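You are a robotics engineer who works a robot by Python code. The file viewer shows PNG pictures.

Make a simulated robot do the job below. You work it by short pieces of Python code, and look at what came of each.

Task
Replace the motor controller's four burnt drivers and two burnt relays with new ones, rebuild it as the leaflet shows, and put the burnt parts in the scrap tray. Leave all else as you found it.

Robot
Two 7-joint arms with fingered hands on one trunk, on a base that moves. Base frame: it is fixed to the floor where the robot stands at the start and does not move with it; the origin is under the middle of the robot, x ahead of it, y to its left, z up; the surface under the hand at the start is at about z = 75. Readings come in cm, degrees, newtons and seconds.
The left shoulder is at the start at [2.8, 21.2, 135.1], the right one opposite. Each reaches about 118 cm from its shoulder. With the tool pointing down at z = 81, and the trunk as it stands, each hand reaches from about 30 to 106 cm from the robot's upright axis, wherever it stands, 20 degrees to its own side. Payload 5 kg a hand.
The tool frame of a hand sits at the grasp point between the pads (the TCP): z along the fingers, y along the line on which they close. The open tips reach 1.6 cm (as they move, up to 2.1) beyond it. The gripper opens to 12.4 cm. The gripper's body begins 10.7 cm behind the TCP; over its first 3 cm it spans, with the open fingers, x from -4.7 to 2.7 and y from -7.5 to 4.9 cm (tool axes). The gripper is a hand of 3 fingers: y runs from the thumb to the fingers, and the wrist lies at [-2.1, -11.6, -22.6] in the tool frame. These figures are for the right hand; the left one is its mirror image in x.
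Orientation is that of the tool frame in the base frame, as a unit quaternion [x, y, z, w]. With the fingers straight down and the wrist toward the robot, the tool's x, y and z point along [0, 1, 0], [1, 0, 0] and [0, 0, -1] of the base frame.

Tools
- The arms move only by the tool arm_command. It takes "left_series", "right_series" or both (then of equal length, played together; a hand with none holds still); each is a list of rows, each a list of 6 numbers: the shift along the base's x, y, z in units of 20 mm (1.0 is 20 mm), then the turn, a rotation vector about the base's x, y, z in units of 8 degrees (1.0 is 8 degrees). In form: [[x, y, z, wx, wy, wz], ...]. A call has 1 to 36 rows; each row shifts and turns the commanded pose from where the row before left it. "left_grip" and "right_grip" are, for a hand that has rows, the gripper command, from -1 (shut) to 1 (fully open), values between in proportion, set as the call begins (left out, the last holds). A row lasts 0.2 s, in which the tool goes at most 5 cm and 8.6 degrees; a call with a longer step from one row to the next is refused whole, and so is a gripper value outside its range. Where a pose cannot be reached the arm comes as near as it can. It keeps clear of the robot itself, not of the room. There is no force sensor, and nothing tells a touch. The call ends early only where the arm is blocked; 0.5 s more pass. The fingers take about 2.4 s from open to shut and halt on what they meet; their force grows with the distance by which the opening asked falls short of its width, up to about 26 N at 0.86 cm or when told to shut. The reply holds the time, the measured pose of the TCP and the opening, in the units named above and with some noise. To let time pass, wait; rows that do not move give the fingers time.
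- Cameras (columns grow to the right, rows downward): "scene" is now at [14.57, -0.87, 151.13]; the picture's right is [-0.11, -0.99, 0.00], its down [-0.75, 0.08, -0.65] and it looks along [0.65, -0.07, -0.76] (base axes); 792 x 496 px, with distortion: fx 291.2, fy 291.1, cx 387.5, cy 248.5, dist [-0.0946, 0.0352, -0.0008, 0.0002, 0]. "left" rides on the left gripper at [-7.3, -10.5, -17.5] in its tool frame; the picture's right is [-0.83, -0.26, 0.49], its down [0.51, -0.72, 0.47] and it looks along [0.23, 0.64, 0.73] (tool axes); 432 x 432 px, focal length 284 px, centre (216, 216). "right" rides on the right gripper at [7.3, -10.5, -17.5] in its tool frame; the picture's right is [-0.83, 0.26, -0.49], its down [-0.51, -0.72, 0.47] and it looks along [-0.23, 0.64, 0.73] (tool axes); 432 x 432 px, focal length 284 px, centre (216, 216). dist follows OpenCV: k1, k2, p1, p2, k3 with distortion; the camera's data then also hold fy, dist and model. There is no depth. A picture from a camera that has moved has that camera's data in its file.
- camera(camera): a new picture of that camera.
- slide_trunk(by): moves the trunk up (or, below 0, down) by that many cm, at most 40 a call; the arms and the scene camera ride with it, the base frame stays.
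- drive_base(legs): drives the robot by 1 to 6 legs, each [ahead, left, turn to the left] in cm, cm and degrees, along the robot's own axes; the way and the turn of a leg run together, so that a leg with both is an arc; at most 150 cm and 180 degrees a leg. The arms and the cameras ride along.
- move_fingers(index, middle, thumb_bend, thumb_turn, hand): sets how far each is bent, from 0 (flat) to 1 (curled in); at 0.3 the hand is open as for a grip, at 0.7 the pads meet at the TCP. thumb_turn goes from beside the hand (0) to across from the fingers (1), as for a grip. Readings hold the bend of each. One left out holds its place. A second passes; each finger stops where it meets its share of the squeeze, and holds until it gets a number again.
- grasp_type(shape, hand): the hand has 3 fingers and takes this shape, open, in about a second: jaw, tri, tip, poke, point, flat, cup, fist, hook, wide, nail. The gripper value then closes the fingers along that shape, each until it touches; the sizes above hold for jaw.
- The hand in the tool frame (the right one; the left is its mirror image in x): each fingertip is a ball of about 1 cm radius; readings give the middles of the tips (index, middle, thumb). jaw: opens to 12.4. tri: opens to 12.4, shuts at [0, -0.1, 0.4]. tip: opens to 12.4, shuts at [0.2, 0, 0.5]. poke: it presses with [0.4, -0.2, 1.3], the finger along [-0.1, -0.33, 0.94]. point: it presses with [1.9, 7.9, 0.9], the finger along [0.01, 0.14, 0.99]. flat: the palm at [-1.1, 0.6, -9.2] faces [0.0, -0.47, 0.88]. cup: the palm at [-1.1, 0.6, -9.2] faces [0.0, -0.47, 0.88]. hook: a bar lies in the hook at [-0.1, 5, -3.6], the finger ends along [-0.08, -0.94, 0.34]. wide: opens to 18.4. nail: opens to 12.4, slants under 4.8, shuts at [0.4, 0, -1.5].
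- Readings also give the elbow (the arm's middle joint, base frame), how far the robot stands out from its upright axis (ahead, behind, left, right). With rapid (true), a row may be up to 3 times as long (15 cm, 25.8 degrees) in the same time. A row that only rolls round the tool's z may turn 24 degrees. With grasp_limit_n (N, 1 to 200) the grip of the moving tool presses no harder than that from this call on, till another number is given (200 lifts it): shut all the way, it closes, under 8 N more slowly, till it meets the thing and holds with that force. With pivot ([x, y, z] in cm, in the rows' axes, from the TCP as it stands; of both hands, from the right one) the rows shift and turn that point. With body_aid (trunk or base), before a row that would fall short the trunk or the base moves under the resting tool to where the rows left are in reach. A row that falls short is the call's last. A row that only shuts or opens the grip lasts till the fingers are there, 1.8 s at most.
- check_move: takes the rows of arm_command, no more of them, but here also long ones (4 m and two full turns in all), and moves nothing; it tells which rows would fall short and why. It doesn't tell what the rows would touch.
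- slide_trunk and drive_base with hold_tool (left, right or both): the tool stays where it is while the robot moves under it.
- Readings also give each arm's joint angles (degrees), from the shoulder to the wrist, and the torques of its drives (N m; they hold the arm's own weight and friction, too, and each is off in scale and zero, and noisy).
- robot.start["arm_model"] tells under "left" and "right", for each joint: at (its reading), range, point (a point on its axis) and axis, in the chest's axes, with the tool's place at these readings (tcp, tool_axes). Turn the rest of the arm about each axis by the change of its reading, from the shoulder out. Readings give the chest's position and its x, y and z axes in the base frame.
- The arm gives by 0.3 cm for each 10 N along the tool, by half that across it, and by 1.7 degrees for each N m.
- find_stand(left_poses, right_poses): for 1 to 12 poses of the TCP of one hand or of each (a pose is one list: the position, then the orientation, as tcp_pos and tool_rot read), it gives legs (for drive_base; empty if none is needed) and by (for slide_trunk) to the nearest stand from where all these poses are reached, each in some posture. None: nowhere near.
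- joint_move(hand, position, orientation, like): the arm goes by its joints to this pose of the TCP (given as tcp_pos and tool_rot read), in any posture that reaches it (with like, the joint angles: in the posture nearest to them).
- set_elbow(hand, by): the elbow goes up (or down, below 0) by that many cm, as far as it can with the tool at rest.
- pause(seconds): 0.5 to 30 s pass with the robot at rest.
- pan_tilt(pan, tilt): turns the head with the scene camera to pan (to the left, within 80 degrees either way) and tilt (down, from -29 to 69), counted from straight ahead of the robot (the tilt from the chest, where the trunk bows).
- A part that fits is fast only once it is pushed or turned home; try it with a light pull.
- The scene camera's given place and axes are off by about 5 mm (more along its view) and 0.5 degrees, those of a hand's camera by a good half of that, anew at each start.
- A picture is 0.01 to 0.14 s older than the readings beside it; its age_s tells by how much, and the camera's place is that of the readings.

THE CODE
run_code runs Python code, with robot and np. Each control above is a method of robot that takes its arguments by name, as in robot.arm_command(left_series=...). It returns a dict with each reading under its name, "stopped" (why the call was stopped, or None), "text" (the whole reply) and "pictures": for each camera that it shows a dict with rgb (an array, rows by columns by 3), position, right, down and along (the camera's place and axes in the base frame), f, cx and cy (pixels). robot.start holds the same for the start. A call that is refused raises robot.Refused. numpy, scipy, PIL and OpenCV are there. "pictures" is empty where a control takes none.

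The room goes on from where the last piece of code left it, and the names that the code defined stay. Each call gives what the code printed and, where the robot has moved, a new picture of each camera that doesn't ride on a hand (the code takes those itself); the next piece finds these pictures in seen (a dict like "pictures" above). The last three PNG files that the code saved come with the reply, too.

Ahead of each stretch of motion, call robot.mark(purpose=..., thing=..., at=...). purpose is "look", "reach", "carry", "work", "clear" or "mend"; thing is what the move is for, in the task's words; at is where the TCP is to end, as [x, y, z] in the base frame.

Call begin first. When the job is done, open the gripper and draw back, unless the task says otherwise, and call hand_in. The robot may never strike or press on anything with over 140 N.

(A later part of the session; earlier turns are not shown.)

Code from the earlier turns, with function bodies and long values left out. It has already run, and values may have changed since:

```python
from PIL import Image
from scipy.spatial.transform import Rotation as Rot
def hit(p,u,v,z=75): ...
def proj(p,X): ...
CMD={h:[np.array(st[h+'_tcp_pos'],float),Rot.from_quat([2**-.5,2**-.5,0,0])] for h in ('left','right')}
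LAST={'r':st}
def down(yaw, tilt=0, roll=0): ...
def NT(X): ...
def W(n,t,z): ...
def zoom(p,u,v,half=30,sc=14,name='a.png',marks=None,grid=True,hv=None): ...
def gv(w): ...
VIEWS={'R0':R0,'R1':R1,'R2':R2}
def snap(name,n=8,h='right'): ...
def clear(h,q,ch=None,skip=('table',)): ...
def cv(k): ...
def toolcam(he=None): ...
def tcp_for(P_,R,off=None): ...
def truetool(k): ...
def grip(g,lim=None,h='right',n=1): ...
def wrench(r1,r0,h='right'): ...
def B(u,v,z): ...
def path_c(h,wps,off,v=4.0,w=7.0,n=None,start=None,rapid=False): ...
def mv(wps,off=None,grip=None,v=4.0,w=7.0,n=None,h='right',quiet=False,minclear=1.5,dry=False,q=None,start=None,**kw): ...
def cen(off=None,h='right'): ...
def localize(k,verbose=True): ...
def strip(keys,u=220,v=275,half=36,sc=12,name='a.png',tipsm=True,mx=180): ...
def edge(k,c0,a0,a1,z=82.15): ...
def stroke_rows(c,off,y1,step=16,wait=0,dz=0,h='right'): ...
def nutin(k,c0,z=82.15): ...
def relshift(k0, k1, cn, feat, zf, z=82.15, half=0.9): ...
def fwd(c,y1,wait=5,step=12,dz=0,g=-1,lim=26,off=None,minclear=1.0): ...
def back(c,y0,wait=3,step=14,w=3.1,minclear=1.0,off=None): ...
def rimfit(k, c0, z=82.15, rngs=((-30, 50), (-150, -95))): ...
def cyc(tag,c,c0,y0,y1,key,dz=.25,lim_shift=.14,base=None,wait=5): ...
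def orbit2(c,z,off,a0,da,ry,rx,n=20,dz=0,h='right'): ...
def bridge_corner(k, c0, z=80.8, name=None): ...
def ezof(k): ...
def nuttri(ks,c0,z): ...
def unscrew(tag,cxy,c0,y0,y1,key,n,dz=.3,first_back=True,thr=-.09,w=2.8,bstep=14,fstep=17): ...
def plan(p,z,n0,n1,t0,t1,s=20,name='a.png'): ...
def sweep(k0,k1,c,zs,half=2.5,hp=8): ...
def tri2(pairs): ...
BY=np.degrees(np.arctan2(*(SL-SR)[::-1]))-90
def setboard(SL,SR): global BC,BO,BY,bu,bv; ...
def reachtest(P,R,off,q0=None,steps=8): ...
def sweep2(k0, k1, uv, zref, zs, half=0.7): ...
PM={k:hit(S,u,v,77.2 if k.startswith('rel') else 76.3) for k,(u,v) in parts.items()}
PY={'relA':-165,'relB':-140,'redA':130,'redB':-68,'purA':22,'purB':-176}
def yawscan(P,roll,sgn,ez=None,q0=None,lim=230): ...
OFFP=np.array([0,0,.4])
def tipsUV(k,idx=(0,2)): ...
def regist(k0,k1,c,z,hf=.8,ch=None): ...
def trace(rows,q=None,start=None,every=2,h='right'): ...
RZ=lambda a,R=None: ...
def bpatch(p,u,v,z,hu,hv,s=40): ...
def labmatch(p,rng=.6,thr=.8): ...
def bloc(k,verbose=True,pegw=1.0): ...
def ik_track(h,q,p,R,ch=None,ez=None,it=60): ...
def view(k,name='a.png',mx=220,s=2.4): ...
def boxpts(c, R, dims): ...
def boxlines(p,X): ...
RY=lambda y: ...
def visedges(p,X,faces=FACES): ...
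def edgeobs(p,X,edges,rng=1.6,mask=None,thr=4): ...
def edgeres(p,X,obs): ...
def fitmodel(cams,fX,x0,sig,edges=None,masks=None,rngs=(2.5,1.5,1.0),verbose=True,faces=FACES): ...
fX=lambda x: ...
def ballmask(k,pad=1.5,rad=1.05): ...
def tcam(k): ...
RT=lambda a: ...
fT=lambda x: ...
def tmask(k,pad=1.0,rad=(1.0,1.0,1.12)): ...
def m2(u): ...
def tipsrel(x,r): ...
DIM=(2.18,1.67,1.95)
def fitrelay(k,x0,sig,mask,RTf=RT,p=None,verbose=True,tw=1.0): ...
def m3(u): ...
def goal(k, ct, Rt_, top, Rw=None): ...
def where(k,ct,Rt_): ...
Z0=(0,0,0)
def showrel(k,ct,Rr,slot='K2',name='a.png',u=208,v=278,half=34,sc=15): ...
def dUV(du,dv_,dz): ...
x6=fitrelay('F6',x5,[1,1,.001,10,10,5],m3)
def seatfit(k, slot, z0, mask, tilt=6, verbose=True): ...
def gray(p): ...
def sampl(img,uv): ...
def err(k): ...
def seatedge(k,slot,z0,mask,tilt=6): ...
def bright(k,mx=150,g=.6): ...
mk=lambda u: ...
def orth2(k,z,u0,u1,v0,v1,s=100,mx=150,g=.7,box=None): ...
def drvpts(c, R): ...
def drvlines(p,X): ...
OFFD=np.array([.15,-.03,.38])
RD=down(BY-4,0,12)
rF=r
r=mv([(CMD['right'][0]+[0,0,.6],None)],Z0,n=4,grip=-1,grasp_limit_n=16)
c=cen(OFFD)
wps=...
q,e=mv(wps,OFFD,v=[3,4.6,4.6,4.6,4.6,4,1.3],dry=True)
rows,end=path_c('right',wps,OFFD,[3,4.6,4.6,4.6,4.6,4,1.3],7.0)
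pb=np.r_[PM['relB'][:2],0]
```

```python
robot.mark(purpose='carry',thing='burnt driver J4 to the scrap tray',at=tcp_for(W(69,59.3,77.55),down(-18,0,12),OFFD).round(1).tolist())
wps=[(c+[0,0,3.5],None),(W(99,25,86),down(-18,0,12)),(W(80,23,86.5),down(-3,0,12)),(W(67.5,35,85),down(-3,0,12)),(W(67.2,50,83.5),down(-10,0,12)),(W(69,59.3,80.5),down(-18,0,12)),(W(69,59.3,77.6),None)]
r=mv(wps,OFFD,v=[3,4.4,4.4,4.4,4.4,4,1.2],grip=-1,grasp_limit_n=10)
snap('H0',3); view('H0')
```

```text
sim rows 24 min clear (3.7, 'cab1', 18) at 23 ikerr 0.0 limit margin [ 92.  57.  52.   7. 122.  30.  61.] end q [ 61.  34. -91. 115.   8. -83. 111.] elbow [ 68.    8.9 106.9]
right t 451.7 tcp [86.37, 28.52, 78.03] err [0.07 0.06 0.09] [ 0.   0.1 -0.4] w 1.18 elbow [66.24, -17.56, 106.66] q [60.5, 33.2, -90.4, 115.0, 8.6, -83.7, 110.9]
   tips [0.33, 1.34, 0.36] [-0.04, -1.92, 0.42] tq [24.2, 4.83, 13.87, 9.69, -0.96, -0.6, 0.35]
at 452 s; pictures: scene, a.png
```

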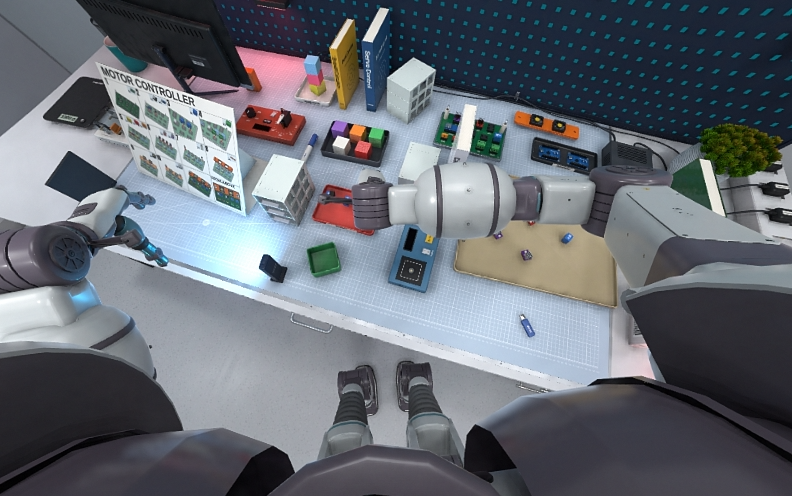

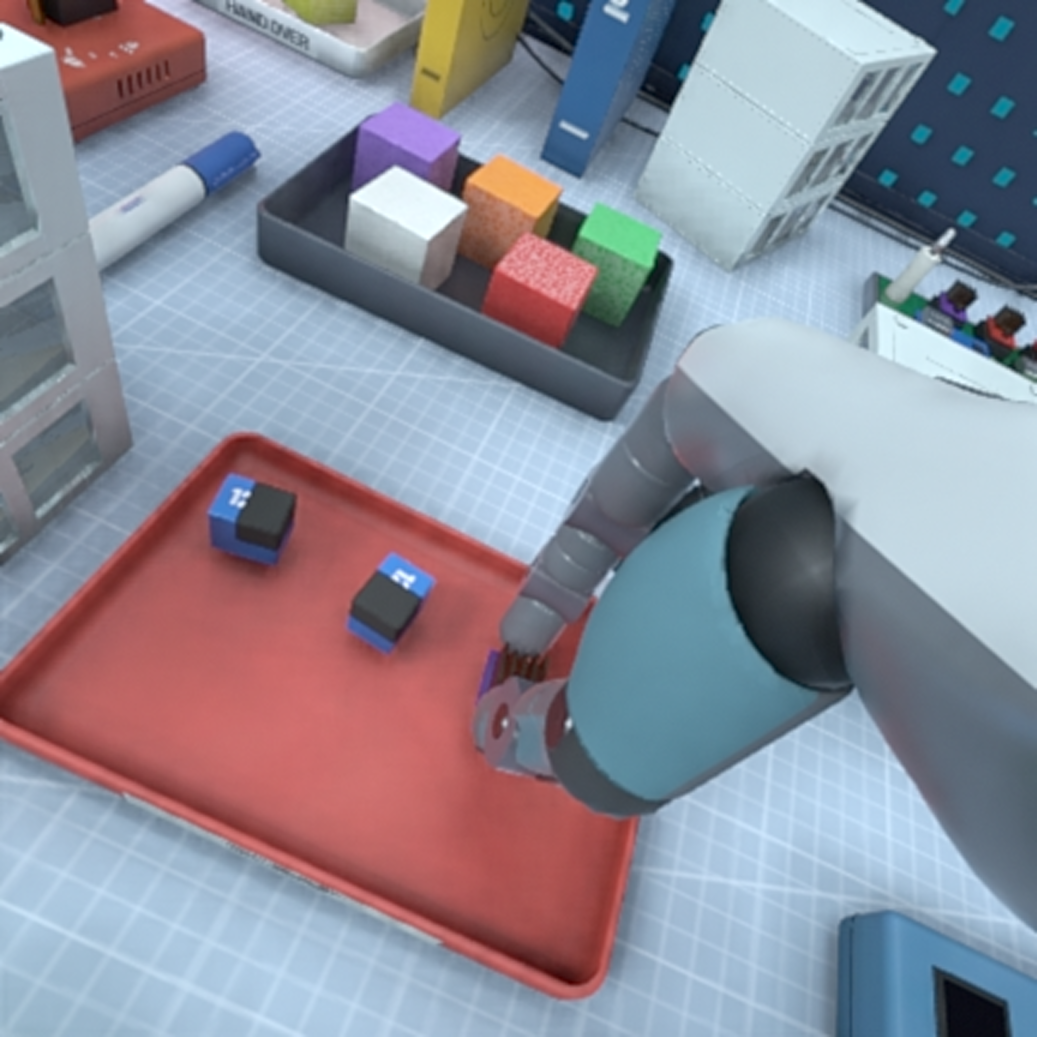

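```python
robot.mark(purpose='clear',thing='burnt driver J4 in the scrap tray',at=CMD['right'][0].round(1).tolist())
r=grip(gv(3.0))
c=cen(OFFP)
w2=[(c+[0,0,3.2],None),(W(66.5,46,84.5),down(0,0,5)),(W(66.5,32,85),down(45,0,0)),(W(69,19,85),down(105,0,3)),(W(73,8,84),down(170,0,13)),(pb+[0,0,81.0],down(216,0,20))]
rows2,end2=path_c('right',w2,OFFP,4.6,8.3); trace(rows2,every=3); print(len(rows2))
print(robot.check_move(right_series=rows2[:36].tolist())['text'])
snap('H1',2); view('H1')
```

```text
grip 453.4 2.96 [[0.19, 2.49, 0.45], [-1.24, -0.42, -5.96], [0.05, -2.65, 0.36]] [86.4, 28.48, 77.98] None
0 [69.  59.1 80.1] -18 q [ 62  34 -90 117  10 -85 110] elbow [ 68.3   8.7 107.4] (4.5, 'cab1', 18) 0.0
3 [67.2 50.5 84.4] -6 q [ 66  46 -93 130  12 -81  99] elbow [ 68.8   0.1 113. ] (5.2, 'cab1', 21) 0.0
6 [66.3 41.5 85.1] 12 q [ 69  61 -98 136  12 -64  83] elbow [ 65.6 -10.1 119.8] (6.1, 'book', 18) 0.0
9 [66.2 35.3 85.4] 32 q [  75   72 -104  135   19  -43   59] elbow [ 61.7 -16.4 125.6] (6.5, 'book', 18) 0.0
12 [66.8 30.1 85.4] 53 q [  86   78 -115  131   46  -27   18] elbow [ 59.  -19.4 130. ] (7.5, 'book', 18) 0.0
15 [67.5 25.5 85.4] 73 q [  96   81 -122  125   93  -28  -43] elbow [ 57.8 -20.5 131.9] (9.8, 'book', 18) 0.0
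18 [68.3 21.3 85.4] 93 q [  96   81 -120  118  113  -43  -77] elbow [ 58.  -20.3 132. ] (12.7, 'book', 18) 0.0
21 [69.5 17.5 85.4] 113 q [  97   78 -119  113  116  -59  -95] elbow [ 59.9 -18.9 131.9] (15.4, 'book', 17) 0.0
24 [70.8 13.9 85.2] 133 q [  98   74 -120  109  113  -72 -108] elbow [ 62.3 -16.9 131.9] (17.1, 'book', 17) 0.0
27 [72.1 10.6 84.8] 153 q [  99   71 -122  108  106  -82 -119] elbow [ 64.3 -15.1 131.8] (16.9, 'book', 0) 0.0
30 [73.1  7.6 84.3] 173 q [ 100   69 -124  109   95  -89 -130] elbow [ 65.5 -13.8 131.9] (14.7, 'book', 0) 0.0
33 [74.1  5.1 83.2] -167 q [ 100   69 -128  113   81  -91 -139] elbow [ 65.6 -13.7 131.8] (13.8, 'book', 0) 0.0
36 [74.9  3.  81.7] -147 q [ 100   69 -133  117   64  -92 -148] elbow [ 65.1 -14.2 131.6] (14.9, 'book', 1) 0.0
37 [75.   2.7 81.4] -144 q [ 100   69 -134  118   61  -91 -150] elbow [ 65.  -14.3 131.5] (15.2, 'book', 2) 0.0
38
every row is in reach
right fingertips at the last pose, as now bent (base frame): [[68.4, -26.2, 81.7], [69.4, -21.9, 87.4], [72.8, -23.8, 81.8]]
at 453 s; pictures: scene, a.png
```

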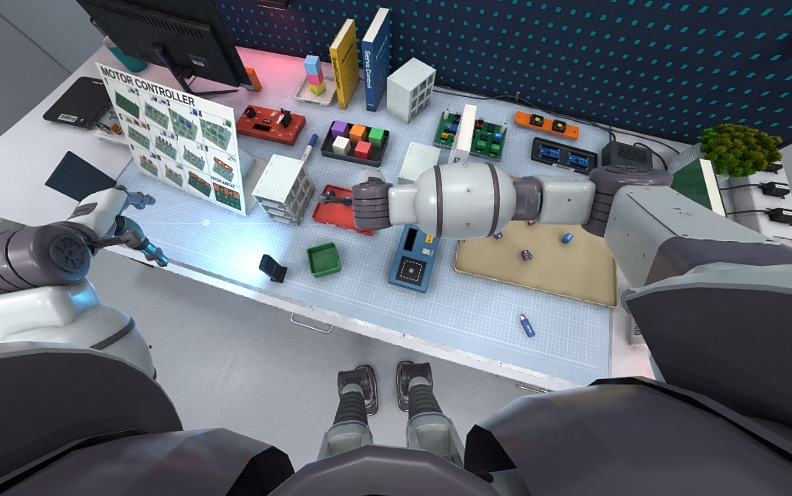

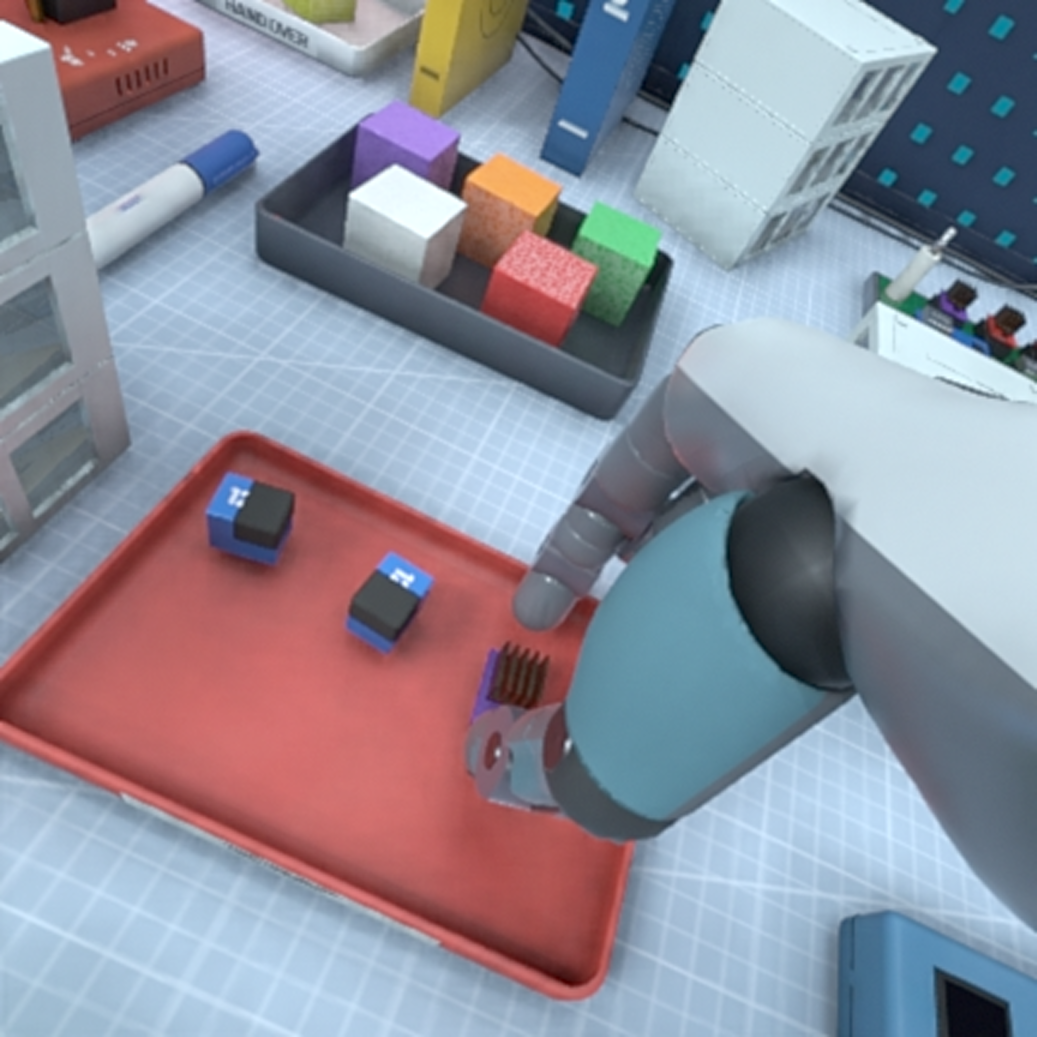

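```python
RAY=np.array([-7.3,10.5,17.9])/22.0
Rh=down(206,0,20); hov=pb+[0,0,77.1]-4.4*Rh.apply(RAY)
w2=[(c+[0,0,3.2],None),(W(66.5,46,84.5),down(0,0,5)),(W(66.5,32,85),down(45,0,0)),(W(69.5,19,85),down(105,0,3)),(W(74,9,84),down(165,0,13)),(hov,Rh)]
rows2,end2=path_c('right',w2,OFFP,4.7,8.4); print(len(rows2))
robot.mark(purpose='reach',thing='new relay for K1',at=tcp_for(pb+[0,0,77.1],down(218,0,20),OFFP).round(1).tolist())
r=mv(w2,OFFP,v=4.7,w=8.4,n=36 if len(rows2)>36 else None)
snap('H2',6); localize('H2'); view('H2')
```

```text
37
sim rows 37 min clear (4.5, 'cab1', 18) at 0 ikerr 0.0 limit margin [70. 57. 15.  8. 47. 24. 27.] end q [ 100.   66. -132.  113.   71.  -91. -145.] elbow [ 66.9 -12.2 131.4]
right t 461.8 tcp [72.42, -24.99, 81.17] err [ 0.06  0.19 -0.17] [ 0.3 -0.2 -0.5] w 2.97 elbow [56.32, -37.47, 129.73] q [94.7, 67.4, -125.2, 112.6, 69.5, -93.5, -145.3]
   tips [0.19, 2.49, 0.45] [0.05, -2.65, 0.36] tq [20.02, 5.42, 12.53, 2.67, 0.19, -1.88, 0.24]
H2 pegs 0 rms None dv [0. 0. 0. 0. 0. 0.] true [ 72.53 -25.15  81.29] true-cmd [ 0.17  0.03 -0.05] [ 0.25 -0.11 -0.51]
at 462 s; pictures: scene, a.png
```

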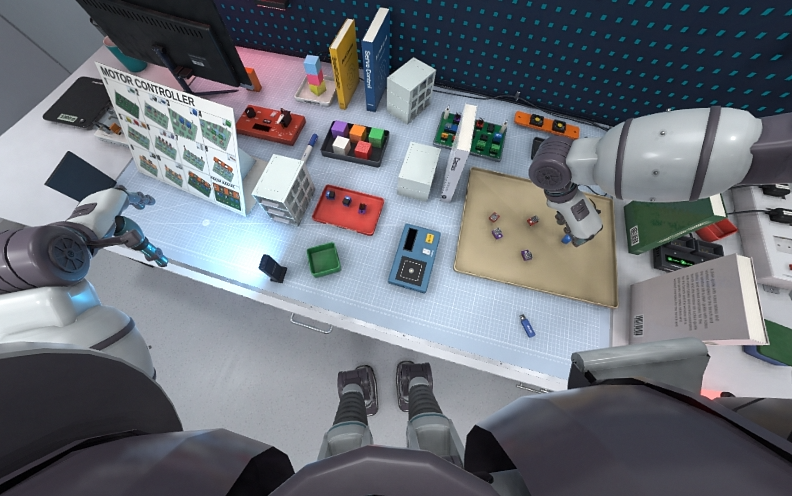

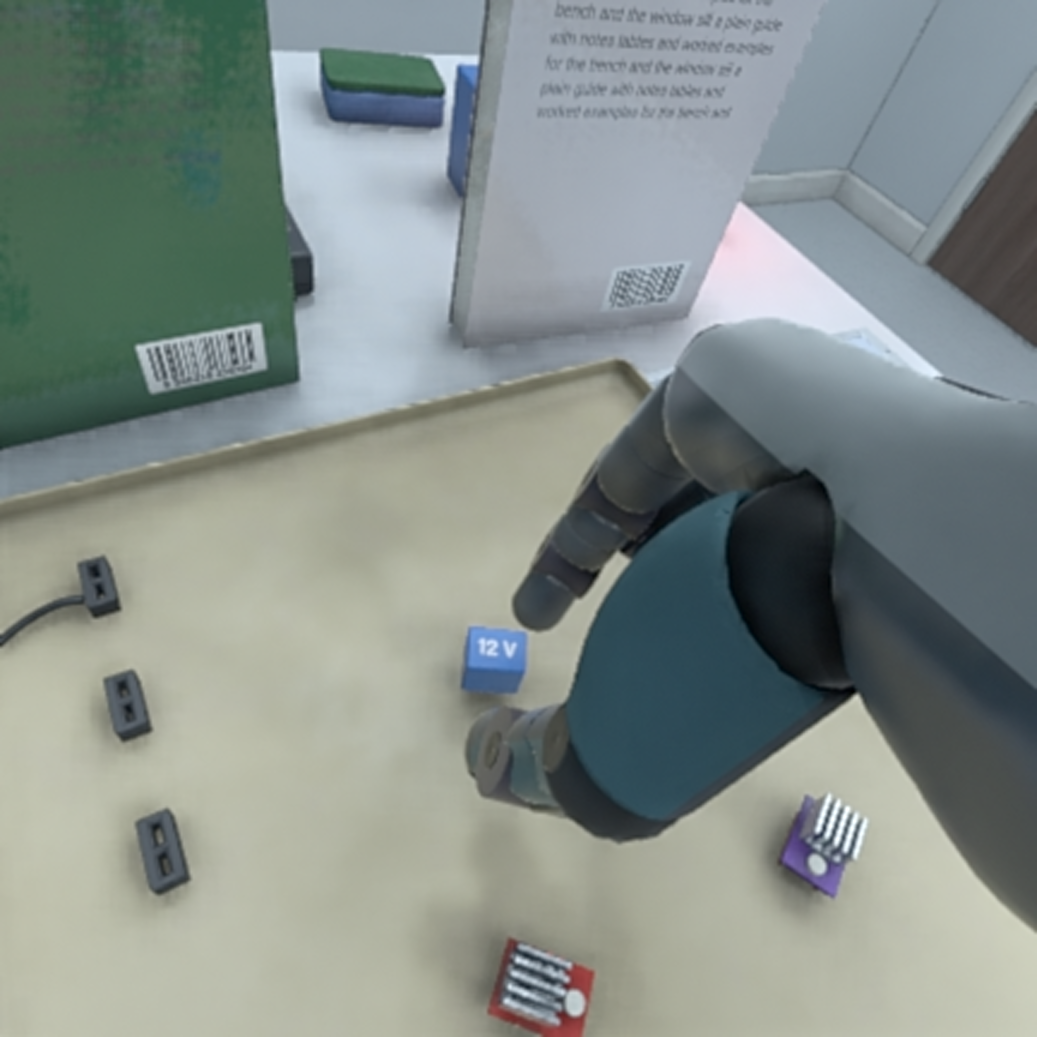

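```python
p=cv('H2'); ZT=77.92
c0=hit(p,207,270.5,ZT); print(c0)
fX=lambda x: boxpts(x[:3],RY(x[3]),x[4:7])
xb=fitmodel([p],fX,[c0[0],c0[1],ZT,-140,2.17,1.66,1.95],[1,1,.001,10,.1,.1,.1])
a=zoom(bright('H2',220,.8),206,275,24,14,None,marks=boxlines(p,fX(xb)))
ZD=ZT-(79.36-77.6)
Xp=drvpts(np.r_[PM['purB'][:2],ZD],RY(PY['purB'])); b=zoom(bright('H2',220,.8),343,352,24,14,None,marks=drvlines(p,Xp))
Image.fromarray(np.hstack([a,b])).save('a.png')
```

```text
[ 71.29977166 -27.02566213  77.92      ]
fit [  71.26  -27.09   77.92 -139.59    2.14    1.63    2.04] sd [0.01 0.   0.   0.4  0.01 0.01 0.02] n [117] rms px 0.31
zoom origin 182 251 scale 14
zoom origin 319 328 scale 14
at 462 s; pictures: a.png
```

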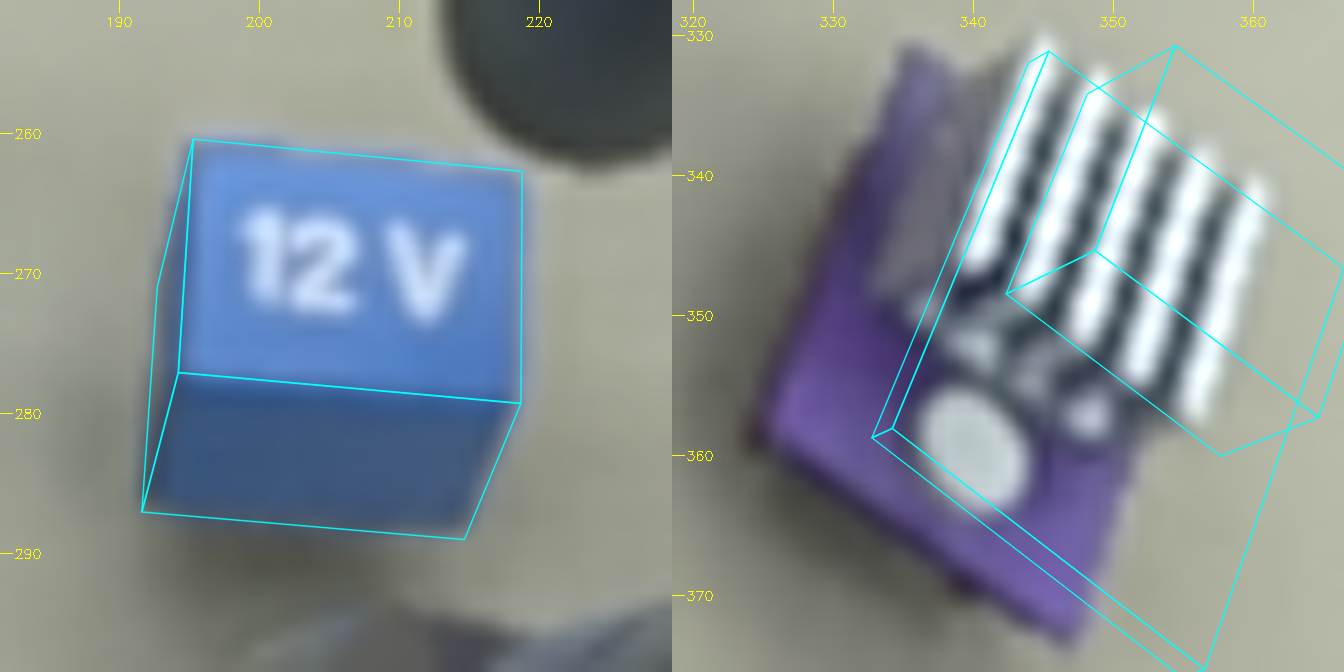

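```python
e_=err('H2'); RBp=down(220.4-5+.5,0,20); P_=np.array([71.26,-27.09,0])-e_
r=mv([(P_+[0,0,79.4],RBp),(P_+[0,0,77.2],RBp)],OFFD,v=[1.3,1.0])
snap('H3',6); localize('H3'); p3=cv('H3')
mk=ballmask('H3')
xb3=fitmodel([p3],fX,[71.26,-27.09,ZT,-139.6,2.17,1.66,1.95],[1,1,.001,10,.05,.05,.05],masks=[lambda u: mk(u) or u[1]>292])
pt,Rt=truetool('H3'); print([ (RY(xb3[3]).inv().apply(pt+Rt.apply(t_)-xb3[:3])).round(2) for t_ in r['right_fingertips']])
zoom(bright('H3',220,.8),215,278,32,15,'a.png',marks=boxlines(p3,fX(xb3)));
```

```text
sim rows 6 min clear (13.5, 'book', 0) at 0 ikerr 0.01 limit margin [75. 77. 18. 29. 97. 22. 21.] end q [  92.   68. -129.  113.   59.  -89. -151.] elbow [ 65.2 -13.7 128.9]
right t 463.4 tcp [71.01, -26.63, 77.59] err [0.1  0.29 0.04] [ 0.4 -0.2 -0.6] w 2.97 elbow [54.23, -37.73, 128.11] q [88.9, 69.0, -124.5, 113.1, 58.7, -90.7, -151.0]
   tips [0.19, 2.49, 0.45] [0.05, -2.65, 0.36] tq [18.65, 8.83, 11.09, 3.7, 0.04, -1.84, 0.23]
H3 pegs 0 rms None dv [0. 0. 0. 0. 0. 0.] true [ 70.95 -26.83  77.7 ] true-cmd [0.04 0.09 0.15] [ 0.42 -0.21 -0.62]
fit [  71.04  -27.     77.92 -139.45    2.17    1.63    1.95] sd [0.   0.   0.   0.28 0.01 0.01 0.03] n [111] rms px 0.3
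[array([ 0.08,  2.46, -0.6 ]), array([ 3.29, -0.7 ,  4.71]), array([-0.23, -2.67, -0.53])]
zoom origin 183 246 scale 15
at 463 s; pictures: scene, a.png
```

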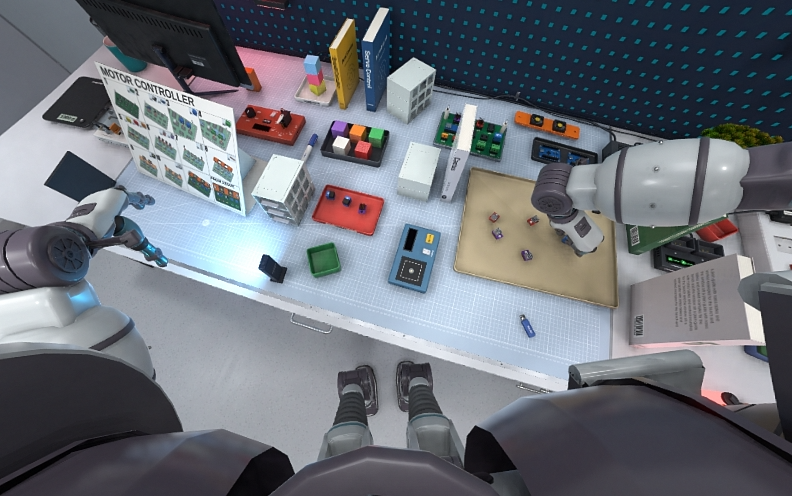

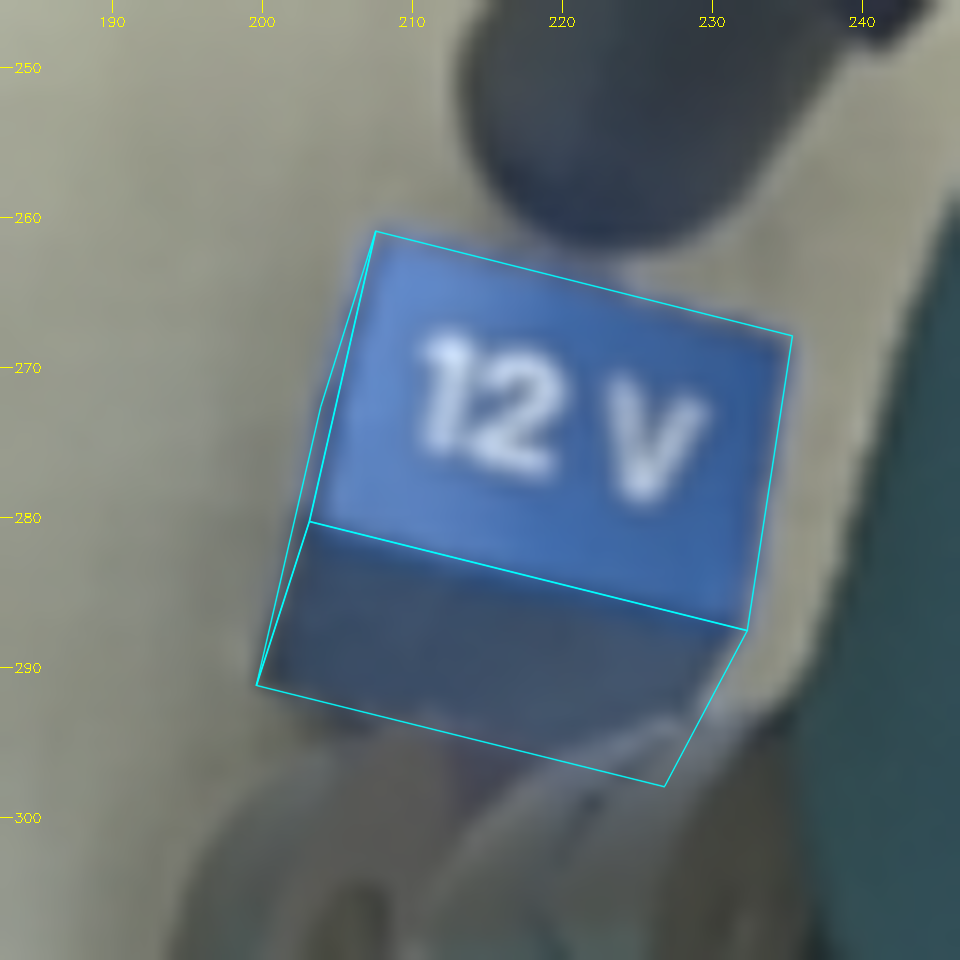

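```python
pt,Rt=truetool('H3'); ct3=Rt.inv().apply(xb3[:3]-pt); Rr3=Rt.inv()*RY(xb3[3]); print(ct3.round(2))
r=grip(-1,9)
snap('H4',6); pT=tcam('H4')
RT2=lambda a: Rr3*Rot.from_rotvec(np.radians(a))
def thumbmask(k,pad=2.5):
    p=toolcam(); t_=np.array(VIEWS[k]['r']['right_fingertips'][2]); c_=np.ravel(proj(p,t_[None])); r_=p['f']/np.linalg.norm(t_-p['position'])+pad
    return lambda u: np.linalg.norm(u-c_)<r_ or (u[0]>c_[0] and u[1]>c_[1]-r_)
x4=fitrelay('H4',[*ct3,0,0,0],[1,1,.001,5,5,5],thumbmask('H4'),RT2,tw=.5)
print([RT2(x4[3:6]).inv().apply(np.array(t_)-x4[:3]).round(2) for t_ in r['right_fingertips']])
pg=dict(pT); pg['rgb']=(255*np.clip(pT['rgbf']/220,0,1)**.8).astype(np.uint8)
zoom(pg,215,278,32,15,'a.png',marks=boxlines(pT,boxpts(x4[:3],RT2(x4[3:6]),DIM)));
```

```text
[ 0.25  0.02 -0.15]
grip 464.9 1.13 [[0.33, 1.45, 0.55], [-1.35, -0.5, -6.21], [-0.04, -1.73, 0.35]] [70.99, -26.64, 77.57] None
H4 fit [ 0.22  0.16 -0.15 -1.98  1.24  1.75] sd [0.   0.   0.   0.51 0.27 0.29] n 99 edge rms 0.43 tex 0.35
[array([-0.17,  1.34, -0.59]), array([ 3.31, -1.23,  5.22]), array([-0.14, -1.87, -0.61])]
zoom origin 183 246 scale 15
at 465 s; pictures: scene, a.png
```

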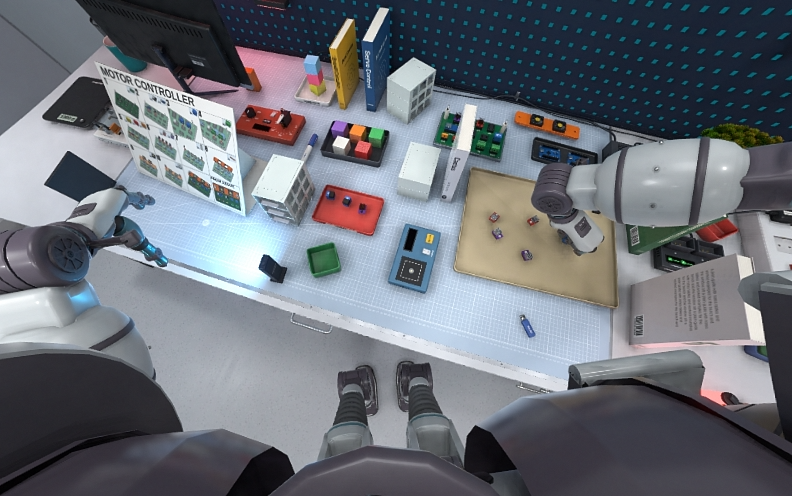

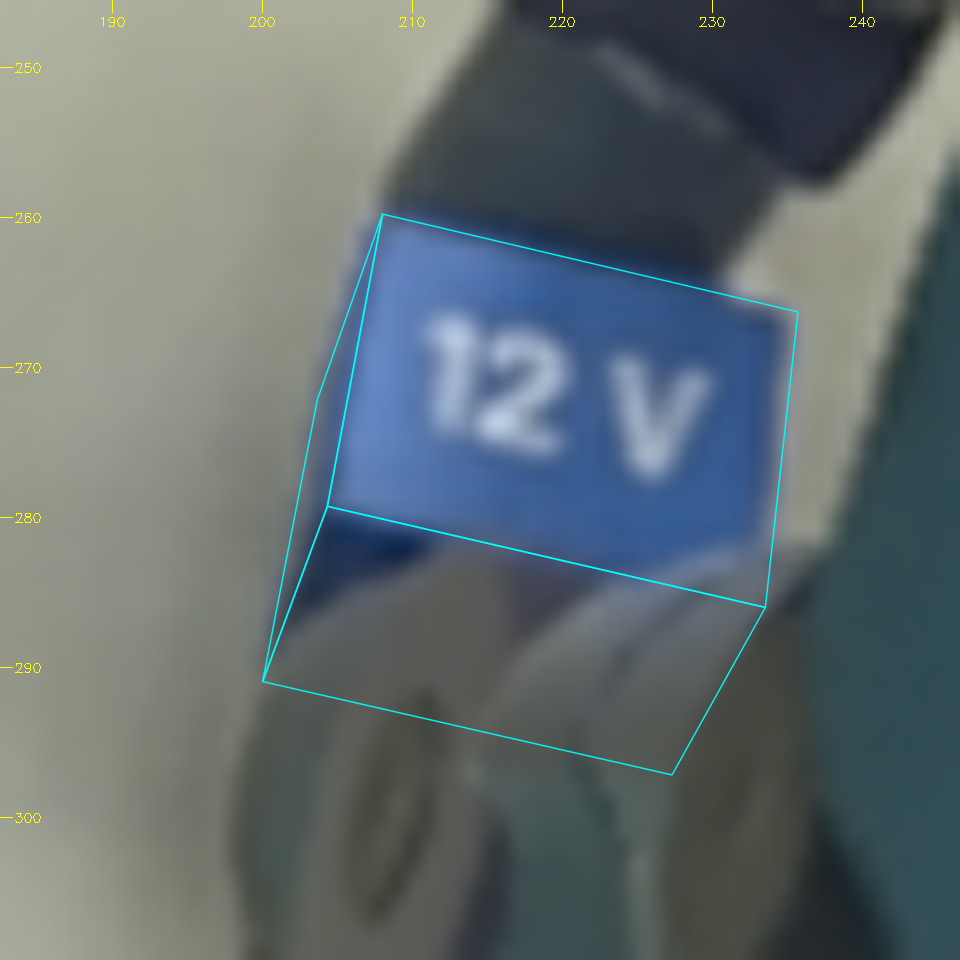

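```python
c=cen(OFFD); RK=down(BY-5,0,20); print(NT(B(4.245,-4.72,80)))
for rl in (20,8):
  w3=[(c+[0,0,3.5],None),(W(79,6,84.5),down(170,0,(20+rl)/2)),(W(87,13,86),down(105,0,rl)),(W(95,20,86),down(45,0,rl)),(W(101.5,26.5,85),down(-5,0,(20+rl)/2)),(B(4.245,-5.0,82.3),RK),(B(4.245,-4.72,80.3),RK)]
  rows3,end3=path_c('right',w3,OFFD,[3,4.5,4.5,4.5,4.5,3,1.2],8.4); trace(rows3,every=3); print(len(rows3))
```

```text
[104.3  30.3  80. ]
0 [75.8  2.  79.3] -144 q [  90   70 -124  115   59  -92 -152] elbow [ 63.9 -15.  128.8] (15.2, 'ferns', 21) 0.0
3 [76.5  3.1 83.2] -162 q [  93   70 -119  111   74  -97 -143] elbow [ 64.4 -14.7 129.8] (14.0, 'book', 0) 0.0
6 [78.6  5.9 84.7] 173 q [  92   66 -114  101   91  -97 -131] elbow [ 66.5 -12.4 129.5] (13.8, 'book', 0) 0.0
9 [81.2  8.4 85.5] 149 q [  91   64 -110   90  106  -94 -119] elbow [ 67.7 -10.9 129. ] (15.9, 'book', 0) 0.0
12 [84.5 11.  86.1] 125 q [  90   63 -107   81  119  -90 -107] elbow [ 68.3  -9.9 128.3] (15.0, 'btray', 20) 0.0
15 [87.9 13.7 86.3] 100 q [  88   63 -104   74  129  -82  -94] elbow [ 68.2  -9.9 127.8] (13.6, 'btray', 20) 0.0
18 [91.2 16.4 86.3] 76 q [  87   64 -102   73  136  -70  -79] elbow [ 67.3 -11.  127.6] (12.6, 'btray', 20) 0.0
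21 [94.5 19.2 86.3] 51 q [  86   67 -102   77  138  -53  -62] elbow [ 66.  -12.7 128. ] (12.0, 'btray', 20) 0.0
24 [97.7 22.1 86.2] 27 q [  89   69 -107   83  133  -32  -37] elbow [ 65.2 -13.7 129. ] (11.9, 'btray', 20) 0.0
27 [100.8  25.2  85.6] 2 q [ 110   62 -138   90  107   -7   17] elbow [ 68.9 -10.  135.3] (12.7, 'btray', 20) 0.0
30 [103.7  29.6  83.4] -22 q [  95   60 -119   92   33  -28  105] elbow [ 69.7  -8.3 129.7] (4.4, 'book', 14) 0.0
33 [104.3  30.1  80.6] -28 q [  91   58 -115   90   28  -32  112] elbow [ 70.3  -6.9 127.4] (2.0, 'book', 14) 0.0
34
0 [75.8  2.  79.3] -144 q [  90   70 -124  115   59  -92 -152] elbow [ 63.9 -15.  128.8] (15.2, 'ferns', 21) 0.0
3 [76.5  3.1 83.2] -162 q [  93   71 -119  111   75  -95 -146] elbow [ 63.9 -15.2 130.1] (14.9, 'book', 0) 0.0
6 [78.6  5.9 84.7] 173 q [  93   69 -114  101   94  -94 -136] elbow [ 65.5 -13.6 130. ] (15.9, 'book', 0) 0.0
9 [81.2  8.4 85.6] 149 q [  92   68 -110   92  108  -90 -124] elbow [ 65.9 -13.1 129.8] (17.3, 'btray', 20) 0.0
12 [84.5 11.  86.2] 124 q [  91   68 -107   86  120  -83 -112] elbow [ 65.8 -13.2 129.5] (15.6, 'btray', 20) 0.0
15 [87.8 13.7 86.4] 100 q [  89   69 -104   82  128  -71  -99] elbow [ 65.2 -13.8 129.3] (14.3, 'btray', 20) 0.0
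18 [91.1 16.5 86.4] 75 q [  89   70 -104   83  132  -57  -81] elbow [ 64.5 -14.6 129.3] (13.3, 'btray', 20) 0.0
21 [94.5 19.3 86.4] 51 q [  90   71 -106   87  128  -40  -58] elbow [ 64.  -15.1 129.9] (12.2, 'book', 21) 0.0
24 [97.7 22.2 86.2] 26 q [  96   70 -115   90  115  -23  -23] elbow [ 65.  -14.2 131.2] (12.4, 'btray', 20) 0.0
27 [100.8  25.4  85.6] 2 q [ 104   65 -126   93   65  -16   52] elbow [ 67.8 -11.3 133.1] (11.1, 'book', 14) 0.0
30 [103.7  29.6  83.4] -22 q [  88   62 -107   92   35  -32   96] elbow [ 68.6  -9.3 127.1] (4.0, 'book', 14) 0.0
33 [104.3  30.1  80.6] -28 q [  83   60 -105   90   30  -34  105] elbow [ 68.9  -8.  124.9] (2.0, 'book', 14) 0.0
34
at 465 s; pictures: none, as the robot has not moved
```

```python
w3=[(c+[0,0,3.5],None),(W(79,6,84.5),down(170,0,14)),(W(87,13,86),down(105,0,4)),(W(94,19,86),down(45,0,0)),(W(100.5,24.5,85),down(-12,0,5)),(B(4.6,-5.0,82.6),down(BY-5,0,18)),(B(4.245,-4.72,80.5),RK)]
rows3,end3=path_c('right',w3,OFFD,[3,4.5,4.5,4.5,4.5,3,1.2],8.4); trace(rows3,every=2); print(len(rows3))
print(robot.check_move(right_series=rows3[:36].tolist())['text'])
```

```text
0 [75.8  2.  79.3] -144 q [  90   70 -124  115   59  -92 -152] elbow [ 63.9 -15.  128.9] (15.2, 'ferns', 21) 0.0
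2 [76.1  2.4 82.4] -154 q [  93   72 -121  114   68  -95 -149] elbow [ 63.5 -15.6 129.9] (15.1, 'book', 0) 0.0
4 [77.2  4.  83.9] -171 q [  93   70 -117  108   82  -95 -142] elbow [ 64.5 -14.6 130.1] (15.0, 'book', 0) 0.0
6 [78.7  6.  84.7] 172 q [  93   68 -114  101   95  -94 -135] elbow [ 65.5 -13.6 130. ] (16.0, 'book', 0) 0.0
8 [80.4  7.6 85.3] 156 q [  92   68 -111   95  104  -91 -128] elbow [ 65.6 -13.5 129.9] (17.9, 'btray', 20) 0.0
10 [82.5  9.4 85.9] 139 q [  92   69 -108   90  113  -86 -121] elbow [ 65.4 -13.6 129.8] (16.7, 'btray', 20) 0.0
12 [84.8 11.3 86.2] 123 q [  91   69 -106   87  120  -80 -113] elbow [ 65.  -14.  129.7] (15.6, 'btray', 20) 0.0
14 [87.  13.  86.4] 106 q [  89   71 -104   85  127  -71 -105] elbow [ 64.2 -14.8 129.6] (14.8, 'btray', 20) 0.0
16 [89.  14.7 86.4] 90 q [  89   72 -104   86  129  -61  -94] elbow [ 63.4 -15.7 129.8] (14.3, 'btray', 20) 0.0
18 [90.9 16.3 86.4] 73 q [  89   74 -104   89  128  -49  -80] elbow [ 62.5 -16.5 130.1] (13.9, 'btray', 20) 0.0
20 [92.9 17.9 86.4] 56 q [  91   75 -107   93  122  -36  -62] elbow [ 62.  -17.  130.6] (13.0, 'book', 21) 0.0
22 [94.8 19.5 86.4] 39 q [  95   74 -113   96  107  -26  -33] elbow [ 62.4 -16.8 131.4] (12.3, 'book', 21) 0.0
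24 [96.5 20.8 86.2] 23 q [  99   72 -118   98   79  -21    9] elbow [ 63.4 -15.9 132.1] (12.5, 'book', 18) 0.0
26 [98.3 22.2 85.9] 6 q [  94   71 -112   99   52  -27   48] elbow [ 64.2 -15.  130.7] (12.1, 'book', 14) 0.0
28 [100.4  24.1  85.4] -11 q [  89   67 -106   99   41  -38   73] elbow [ 66.  -12.9 128.9] (7.4, 'book', 14) 0.0
30 [103.5  28.9  83.6] -24 q [  84   62 -101   94   35  -38   93] elbow [ 68.   -9.6 125.9] (3.4, 'book', 14) 0.0
32 [104.3  30.   81.4] -28 q [ 80  60 -99  91  31 -36 101] elbow [ 68.2  -8.7 124. ] (2.1, 'book', 14) 0.0
33 [104.3  30.1  80.8] -28 q [ 79  60 -99  90  31 -35 102] elbow [ 68.2  -8.6 123.6] (2.0, 'book', 14) 0.0
34
every row is in reach
right fingertips at the last pose, as now bent (base frame): [[109.5, -12.0, 80.4], [105.9, -14.4, 86.3], [106.5, -10.8, 80.5]]
at 465 s; pictures: scene
```

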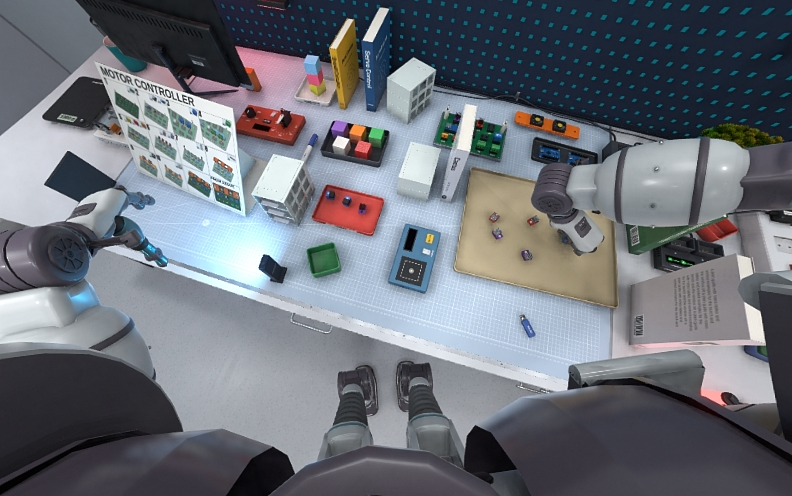

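```python
for k in ['D2','D5']: print(k,clear('right',VIEWS[k]['r']['right_joint angles']),VIEWS[k]['r']['right_joint angles'])
robot.mark(purpose='carry',thing='new relay to socket K1',at=tcp_for(B(4.245,-4.72,79.0),RK,OFFD).round(1).tolist())
r=mv(w3,OFFD,v=[3,4.5,4.5,4.5,4.5,3,1.2],w=8.4)
snap('H5',8); bloc('H5'); pT=tcam('H5')
x5=fitrelay('H5',x4,[1,1,.001,5,5,5],thumbmask('H5'),RT2,tw=.5)
print([RT2(x5[3:6]).inv().apply(np.array(t_)-x5[:3]).round(2) for t_ in r['right_fingertips']])
where('H5',x5[:3],RT2(x5[3:6])); showrel('H5',x5[:3],RT2(x5[3:6]),'K1',u=215,v=280);
```

```text
D2 (2.3, 'book', 14) [55.3, 57.4, -65.4, 87.3, 37.2, -37.7, 75.4]
D5 (0.8, 'book', 14) [53.2, 56.6, -62.6, 90.4, 28.1, -45.9, 89.6]
sim rows 34 min clear (2.0, 'book', 14) at 33 ikerr 0.01 limit margin [71. 72. 23. 28. 35. 20. 20.] end q [ 79.  60. -99.  90.  31. -35. 102.] elbow [ 68.2  -8.6 123.6]
right t 472.2 tcp [108.01, -11.63, 80.75] err [ 0.12  0.13 -0.06] [-0.1  0.4 -0.5] w 0.96 elbow [59.8, -33.93, 123.23] q [78.4, 60.1, -97.2, 90.7, 30.9, -36.1, 101.1]
   tips [0.31, 1.34, 0.59] [0.01, -1.74, 0.37] tq [27.68, 13.26, 18.91, 2.3, -0.58, 0.02, 0.37]
H5 labels 10 rms px 0.03 tcp uv [ 4.45 -4.77 80.75] true-cmd uvz [-0.07 -0.06 -0.06] rot [-0.02  0.42 -0.28]
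H5 fit [ 0.26  0.08 -0.15 -2.43  2.56  2.58] sd [0.   0.   0.   0.57 0.21 0.26] n 71 edge rms 0.31 tex 0.23
[array([-0.1 ,  1.31, -0.64]), array([ 3.42, -1.14,  6.17]), array([-0.17, -1.79, -0.64])]
   part at uvz [ 4.27 -4.67 80.97] rot about u,v,z [-2.4  2.6  2.6]
zoom origin 181 246 scale 15
at 472 s; pictures: scene, a.png
```

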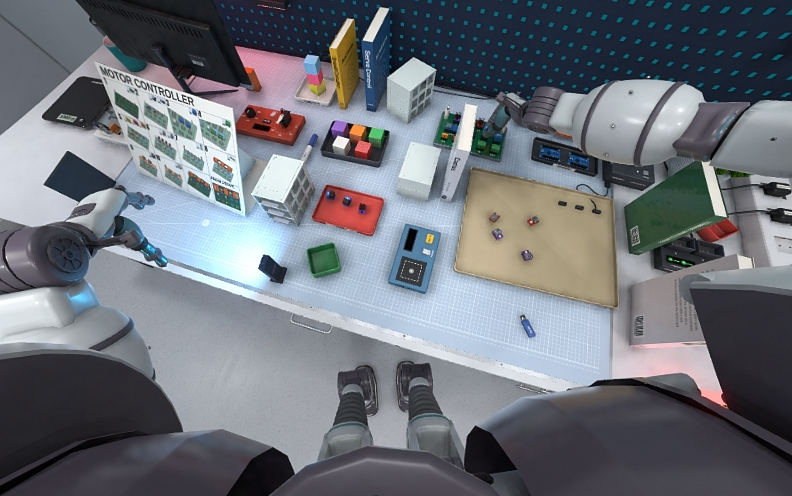

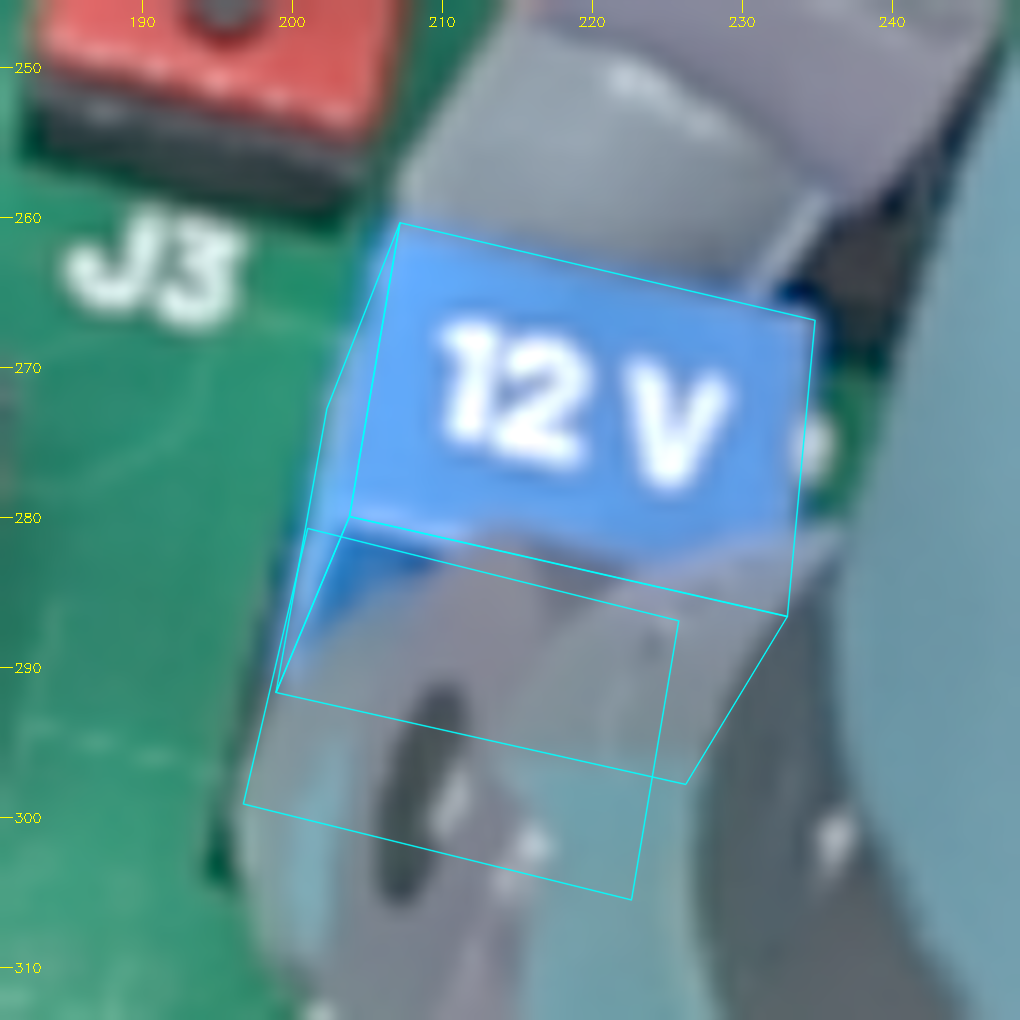

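```python
ct=x5[:3].copy(); Rr=RT2([-1,1.3,2.4])
pg_,Rg=goal('H5',ct,Rr,B(4.245,-4.72,80.25))
robot.mark(purpose='work',thing='plug the new relay into socket K1',at=(pg_-[0,0,.9]).round(1).tolist())
rF=LAST['r']
r=mv([(pg_,Rg),(pg_-[0,0,.5],Rg)],Z0,v=[.35,.25],minclear=1.0)
snap('H6',8); bloc('H6'); print(wrench(r,rF)[0])
x6=fitrelay('H6',x5,[1,1,.001,5,5,5],thumbmask('H6'),RT2,tw=.5)
where('H6',x6[:3],RT2(x6[3:6])); showrel('H6',x6[:3],RT2(x6[3:6]),'K1',u=215,v=280);
```

```text
sim rows 6 min clear (0.8, 'book', 14) at 4 ikerr 0.0 limit margin [ 92.  82.  50.  53. 134.  76.  67.] end q [ 77.  59. -96.  90.  27. -38. 105.] elbow [ 68.1  -8.1 122.3]
sim rows 6 min clear (0.8, 'book', 14) at 4 ikerr 0.0 limit margin [ 92.  82.  50.  53. 134.  76.  67.] end q [ 77.  59. -96.  90.  27. -38. 105.] elbow [ 68.1  -8.1 122.3]
Traceback (most recent call last):
  File "code218", line 5, in <module>
    r=mv([(pg_,Rg),(pg_-[0,0,.5],Rg)],Z0,v=[.35,.25],minclear=1.0)
  File "code40", line 36, in mv
    if c_<minclear or m_<2 or e_>.3: simrows(h,rows); raise RuntimeError('path not safe')
                                                      ^^^^^^^^^^^^^^^^^^^^^^^^^^^^^^^^^^^
RuntimeError: path not safe
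at 472 s; pictures: none, as the robot has not moved
```

```python
Rr=RT2([-.5,-.3,1.8])
pg_,Rg=goal('H5',ct,Rr,B(4.245+.04,-4.72+.02,80.25))
r=mv([(pg_,Rg),(pg_-[0,0,.5],Rg)],Z0,v=[.35,.25],minclear=1.0)
snap('H6',8); bloc('H6'); print(wrench(r,rF)[0])
x6=fitrelay('H6',x5,[1,1,.001,5,5,5],thumbmask('H6'),RT2,tw=.5)
where('H6',x6[:3],RT2(x6[3:6])); showrel('H6',x6[:3],RT2(x6[3:6]),'K1',u=215,v=280);
```

```text
sim rows 6 min clear (1.5, 'book', 14) at 4 ikerr 0.01 limit margin [ 92.  82.  50.  54. 134.  79.  68.] end q [ 76.  59. -96.  90.  28. -36. 104.] elbow [ 67.9  -8.4 122.3]
right t 473.7 tcp [107.87, -11.51, 79.51] err [ 0.02  0.24 -0.07] [ 0.2  0.3 -0.3] w 1.11 elbow [59.94, -33.8, 122.29] q [77.0, 59.3, -97.2, 89.8, 28.1, -36.2, 105.1]
   tips [0.32, 1.41, 0.49] [0.07, -1.81, 0.41] tq [28.73, 13.49, 18.7, 2.05, -0.61, -0.03, 0.35]
H6 labels 9 rms px 0.04 tcp uv [ 4.49 -4.86 79.6 ] true-cmd uvz [-0.04 -0.1   0.02] rot [ 0.31  0.46 -0.23]
[ 0.5  -0.4   0.53  0.01  0.18  0.05]
H6 fit [ 0.26  0.06 -0.15 -1.62  2.37  0.19] sd [0.   0.   0.   0.6  0.21 0.27] n 76 edge rms 0.34 tex 0.23
   part at uvz [ 4.3  -4.78 79.83] rot about u,v,z [-1.3  3.  -1.5]
zoom origin 181 246 scale 15
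at 474 s; pictures: scene, a.png
```

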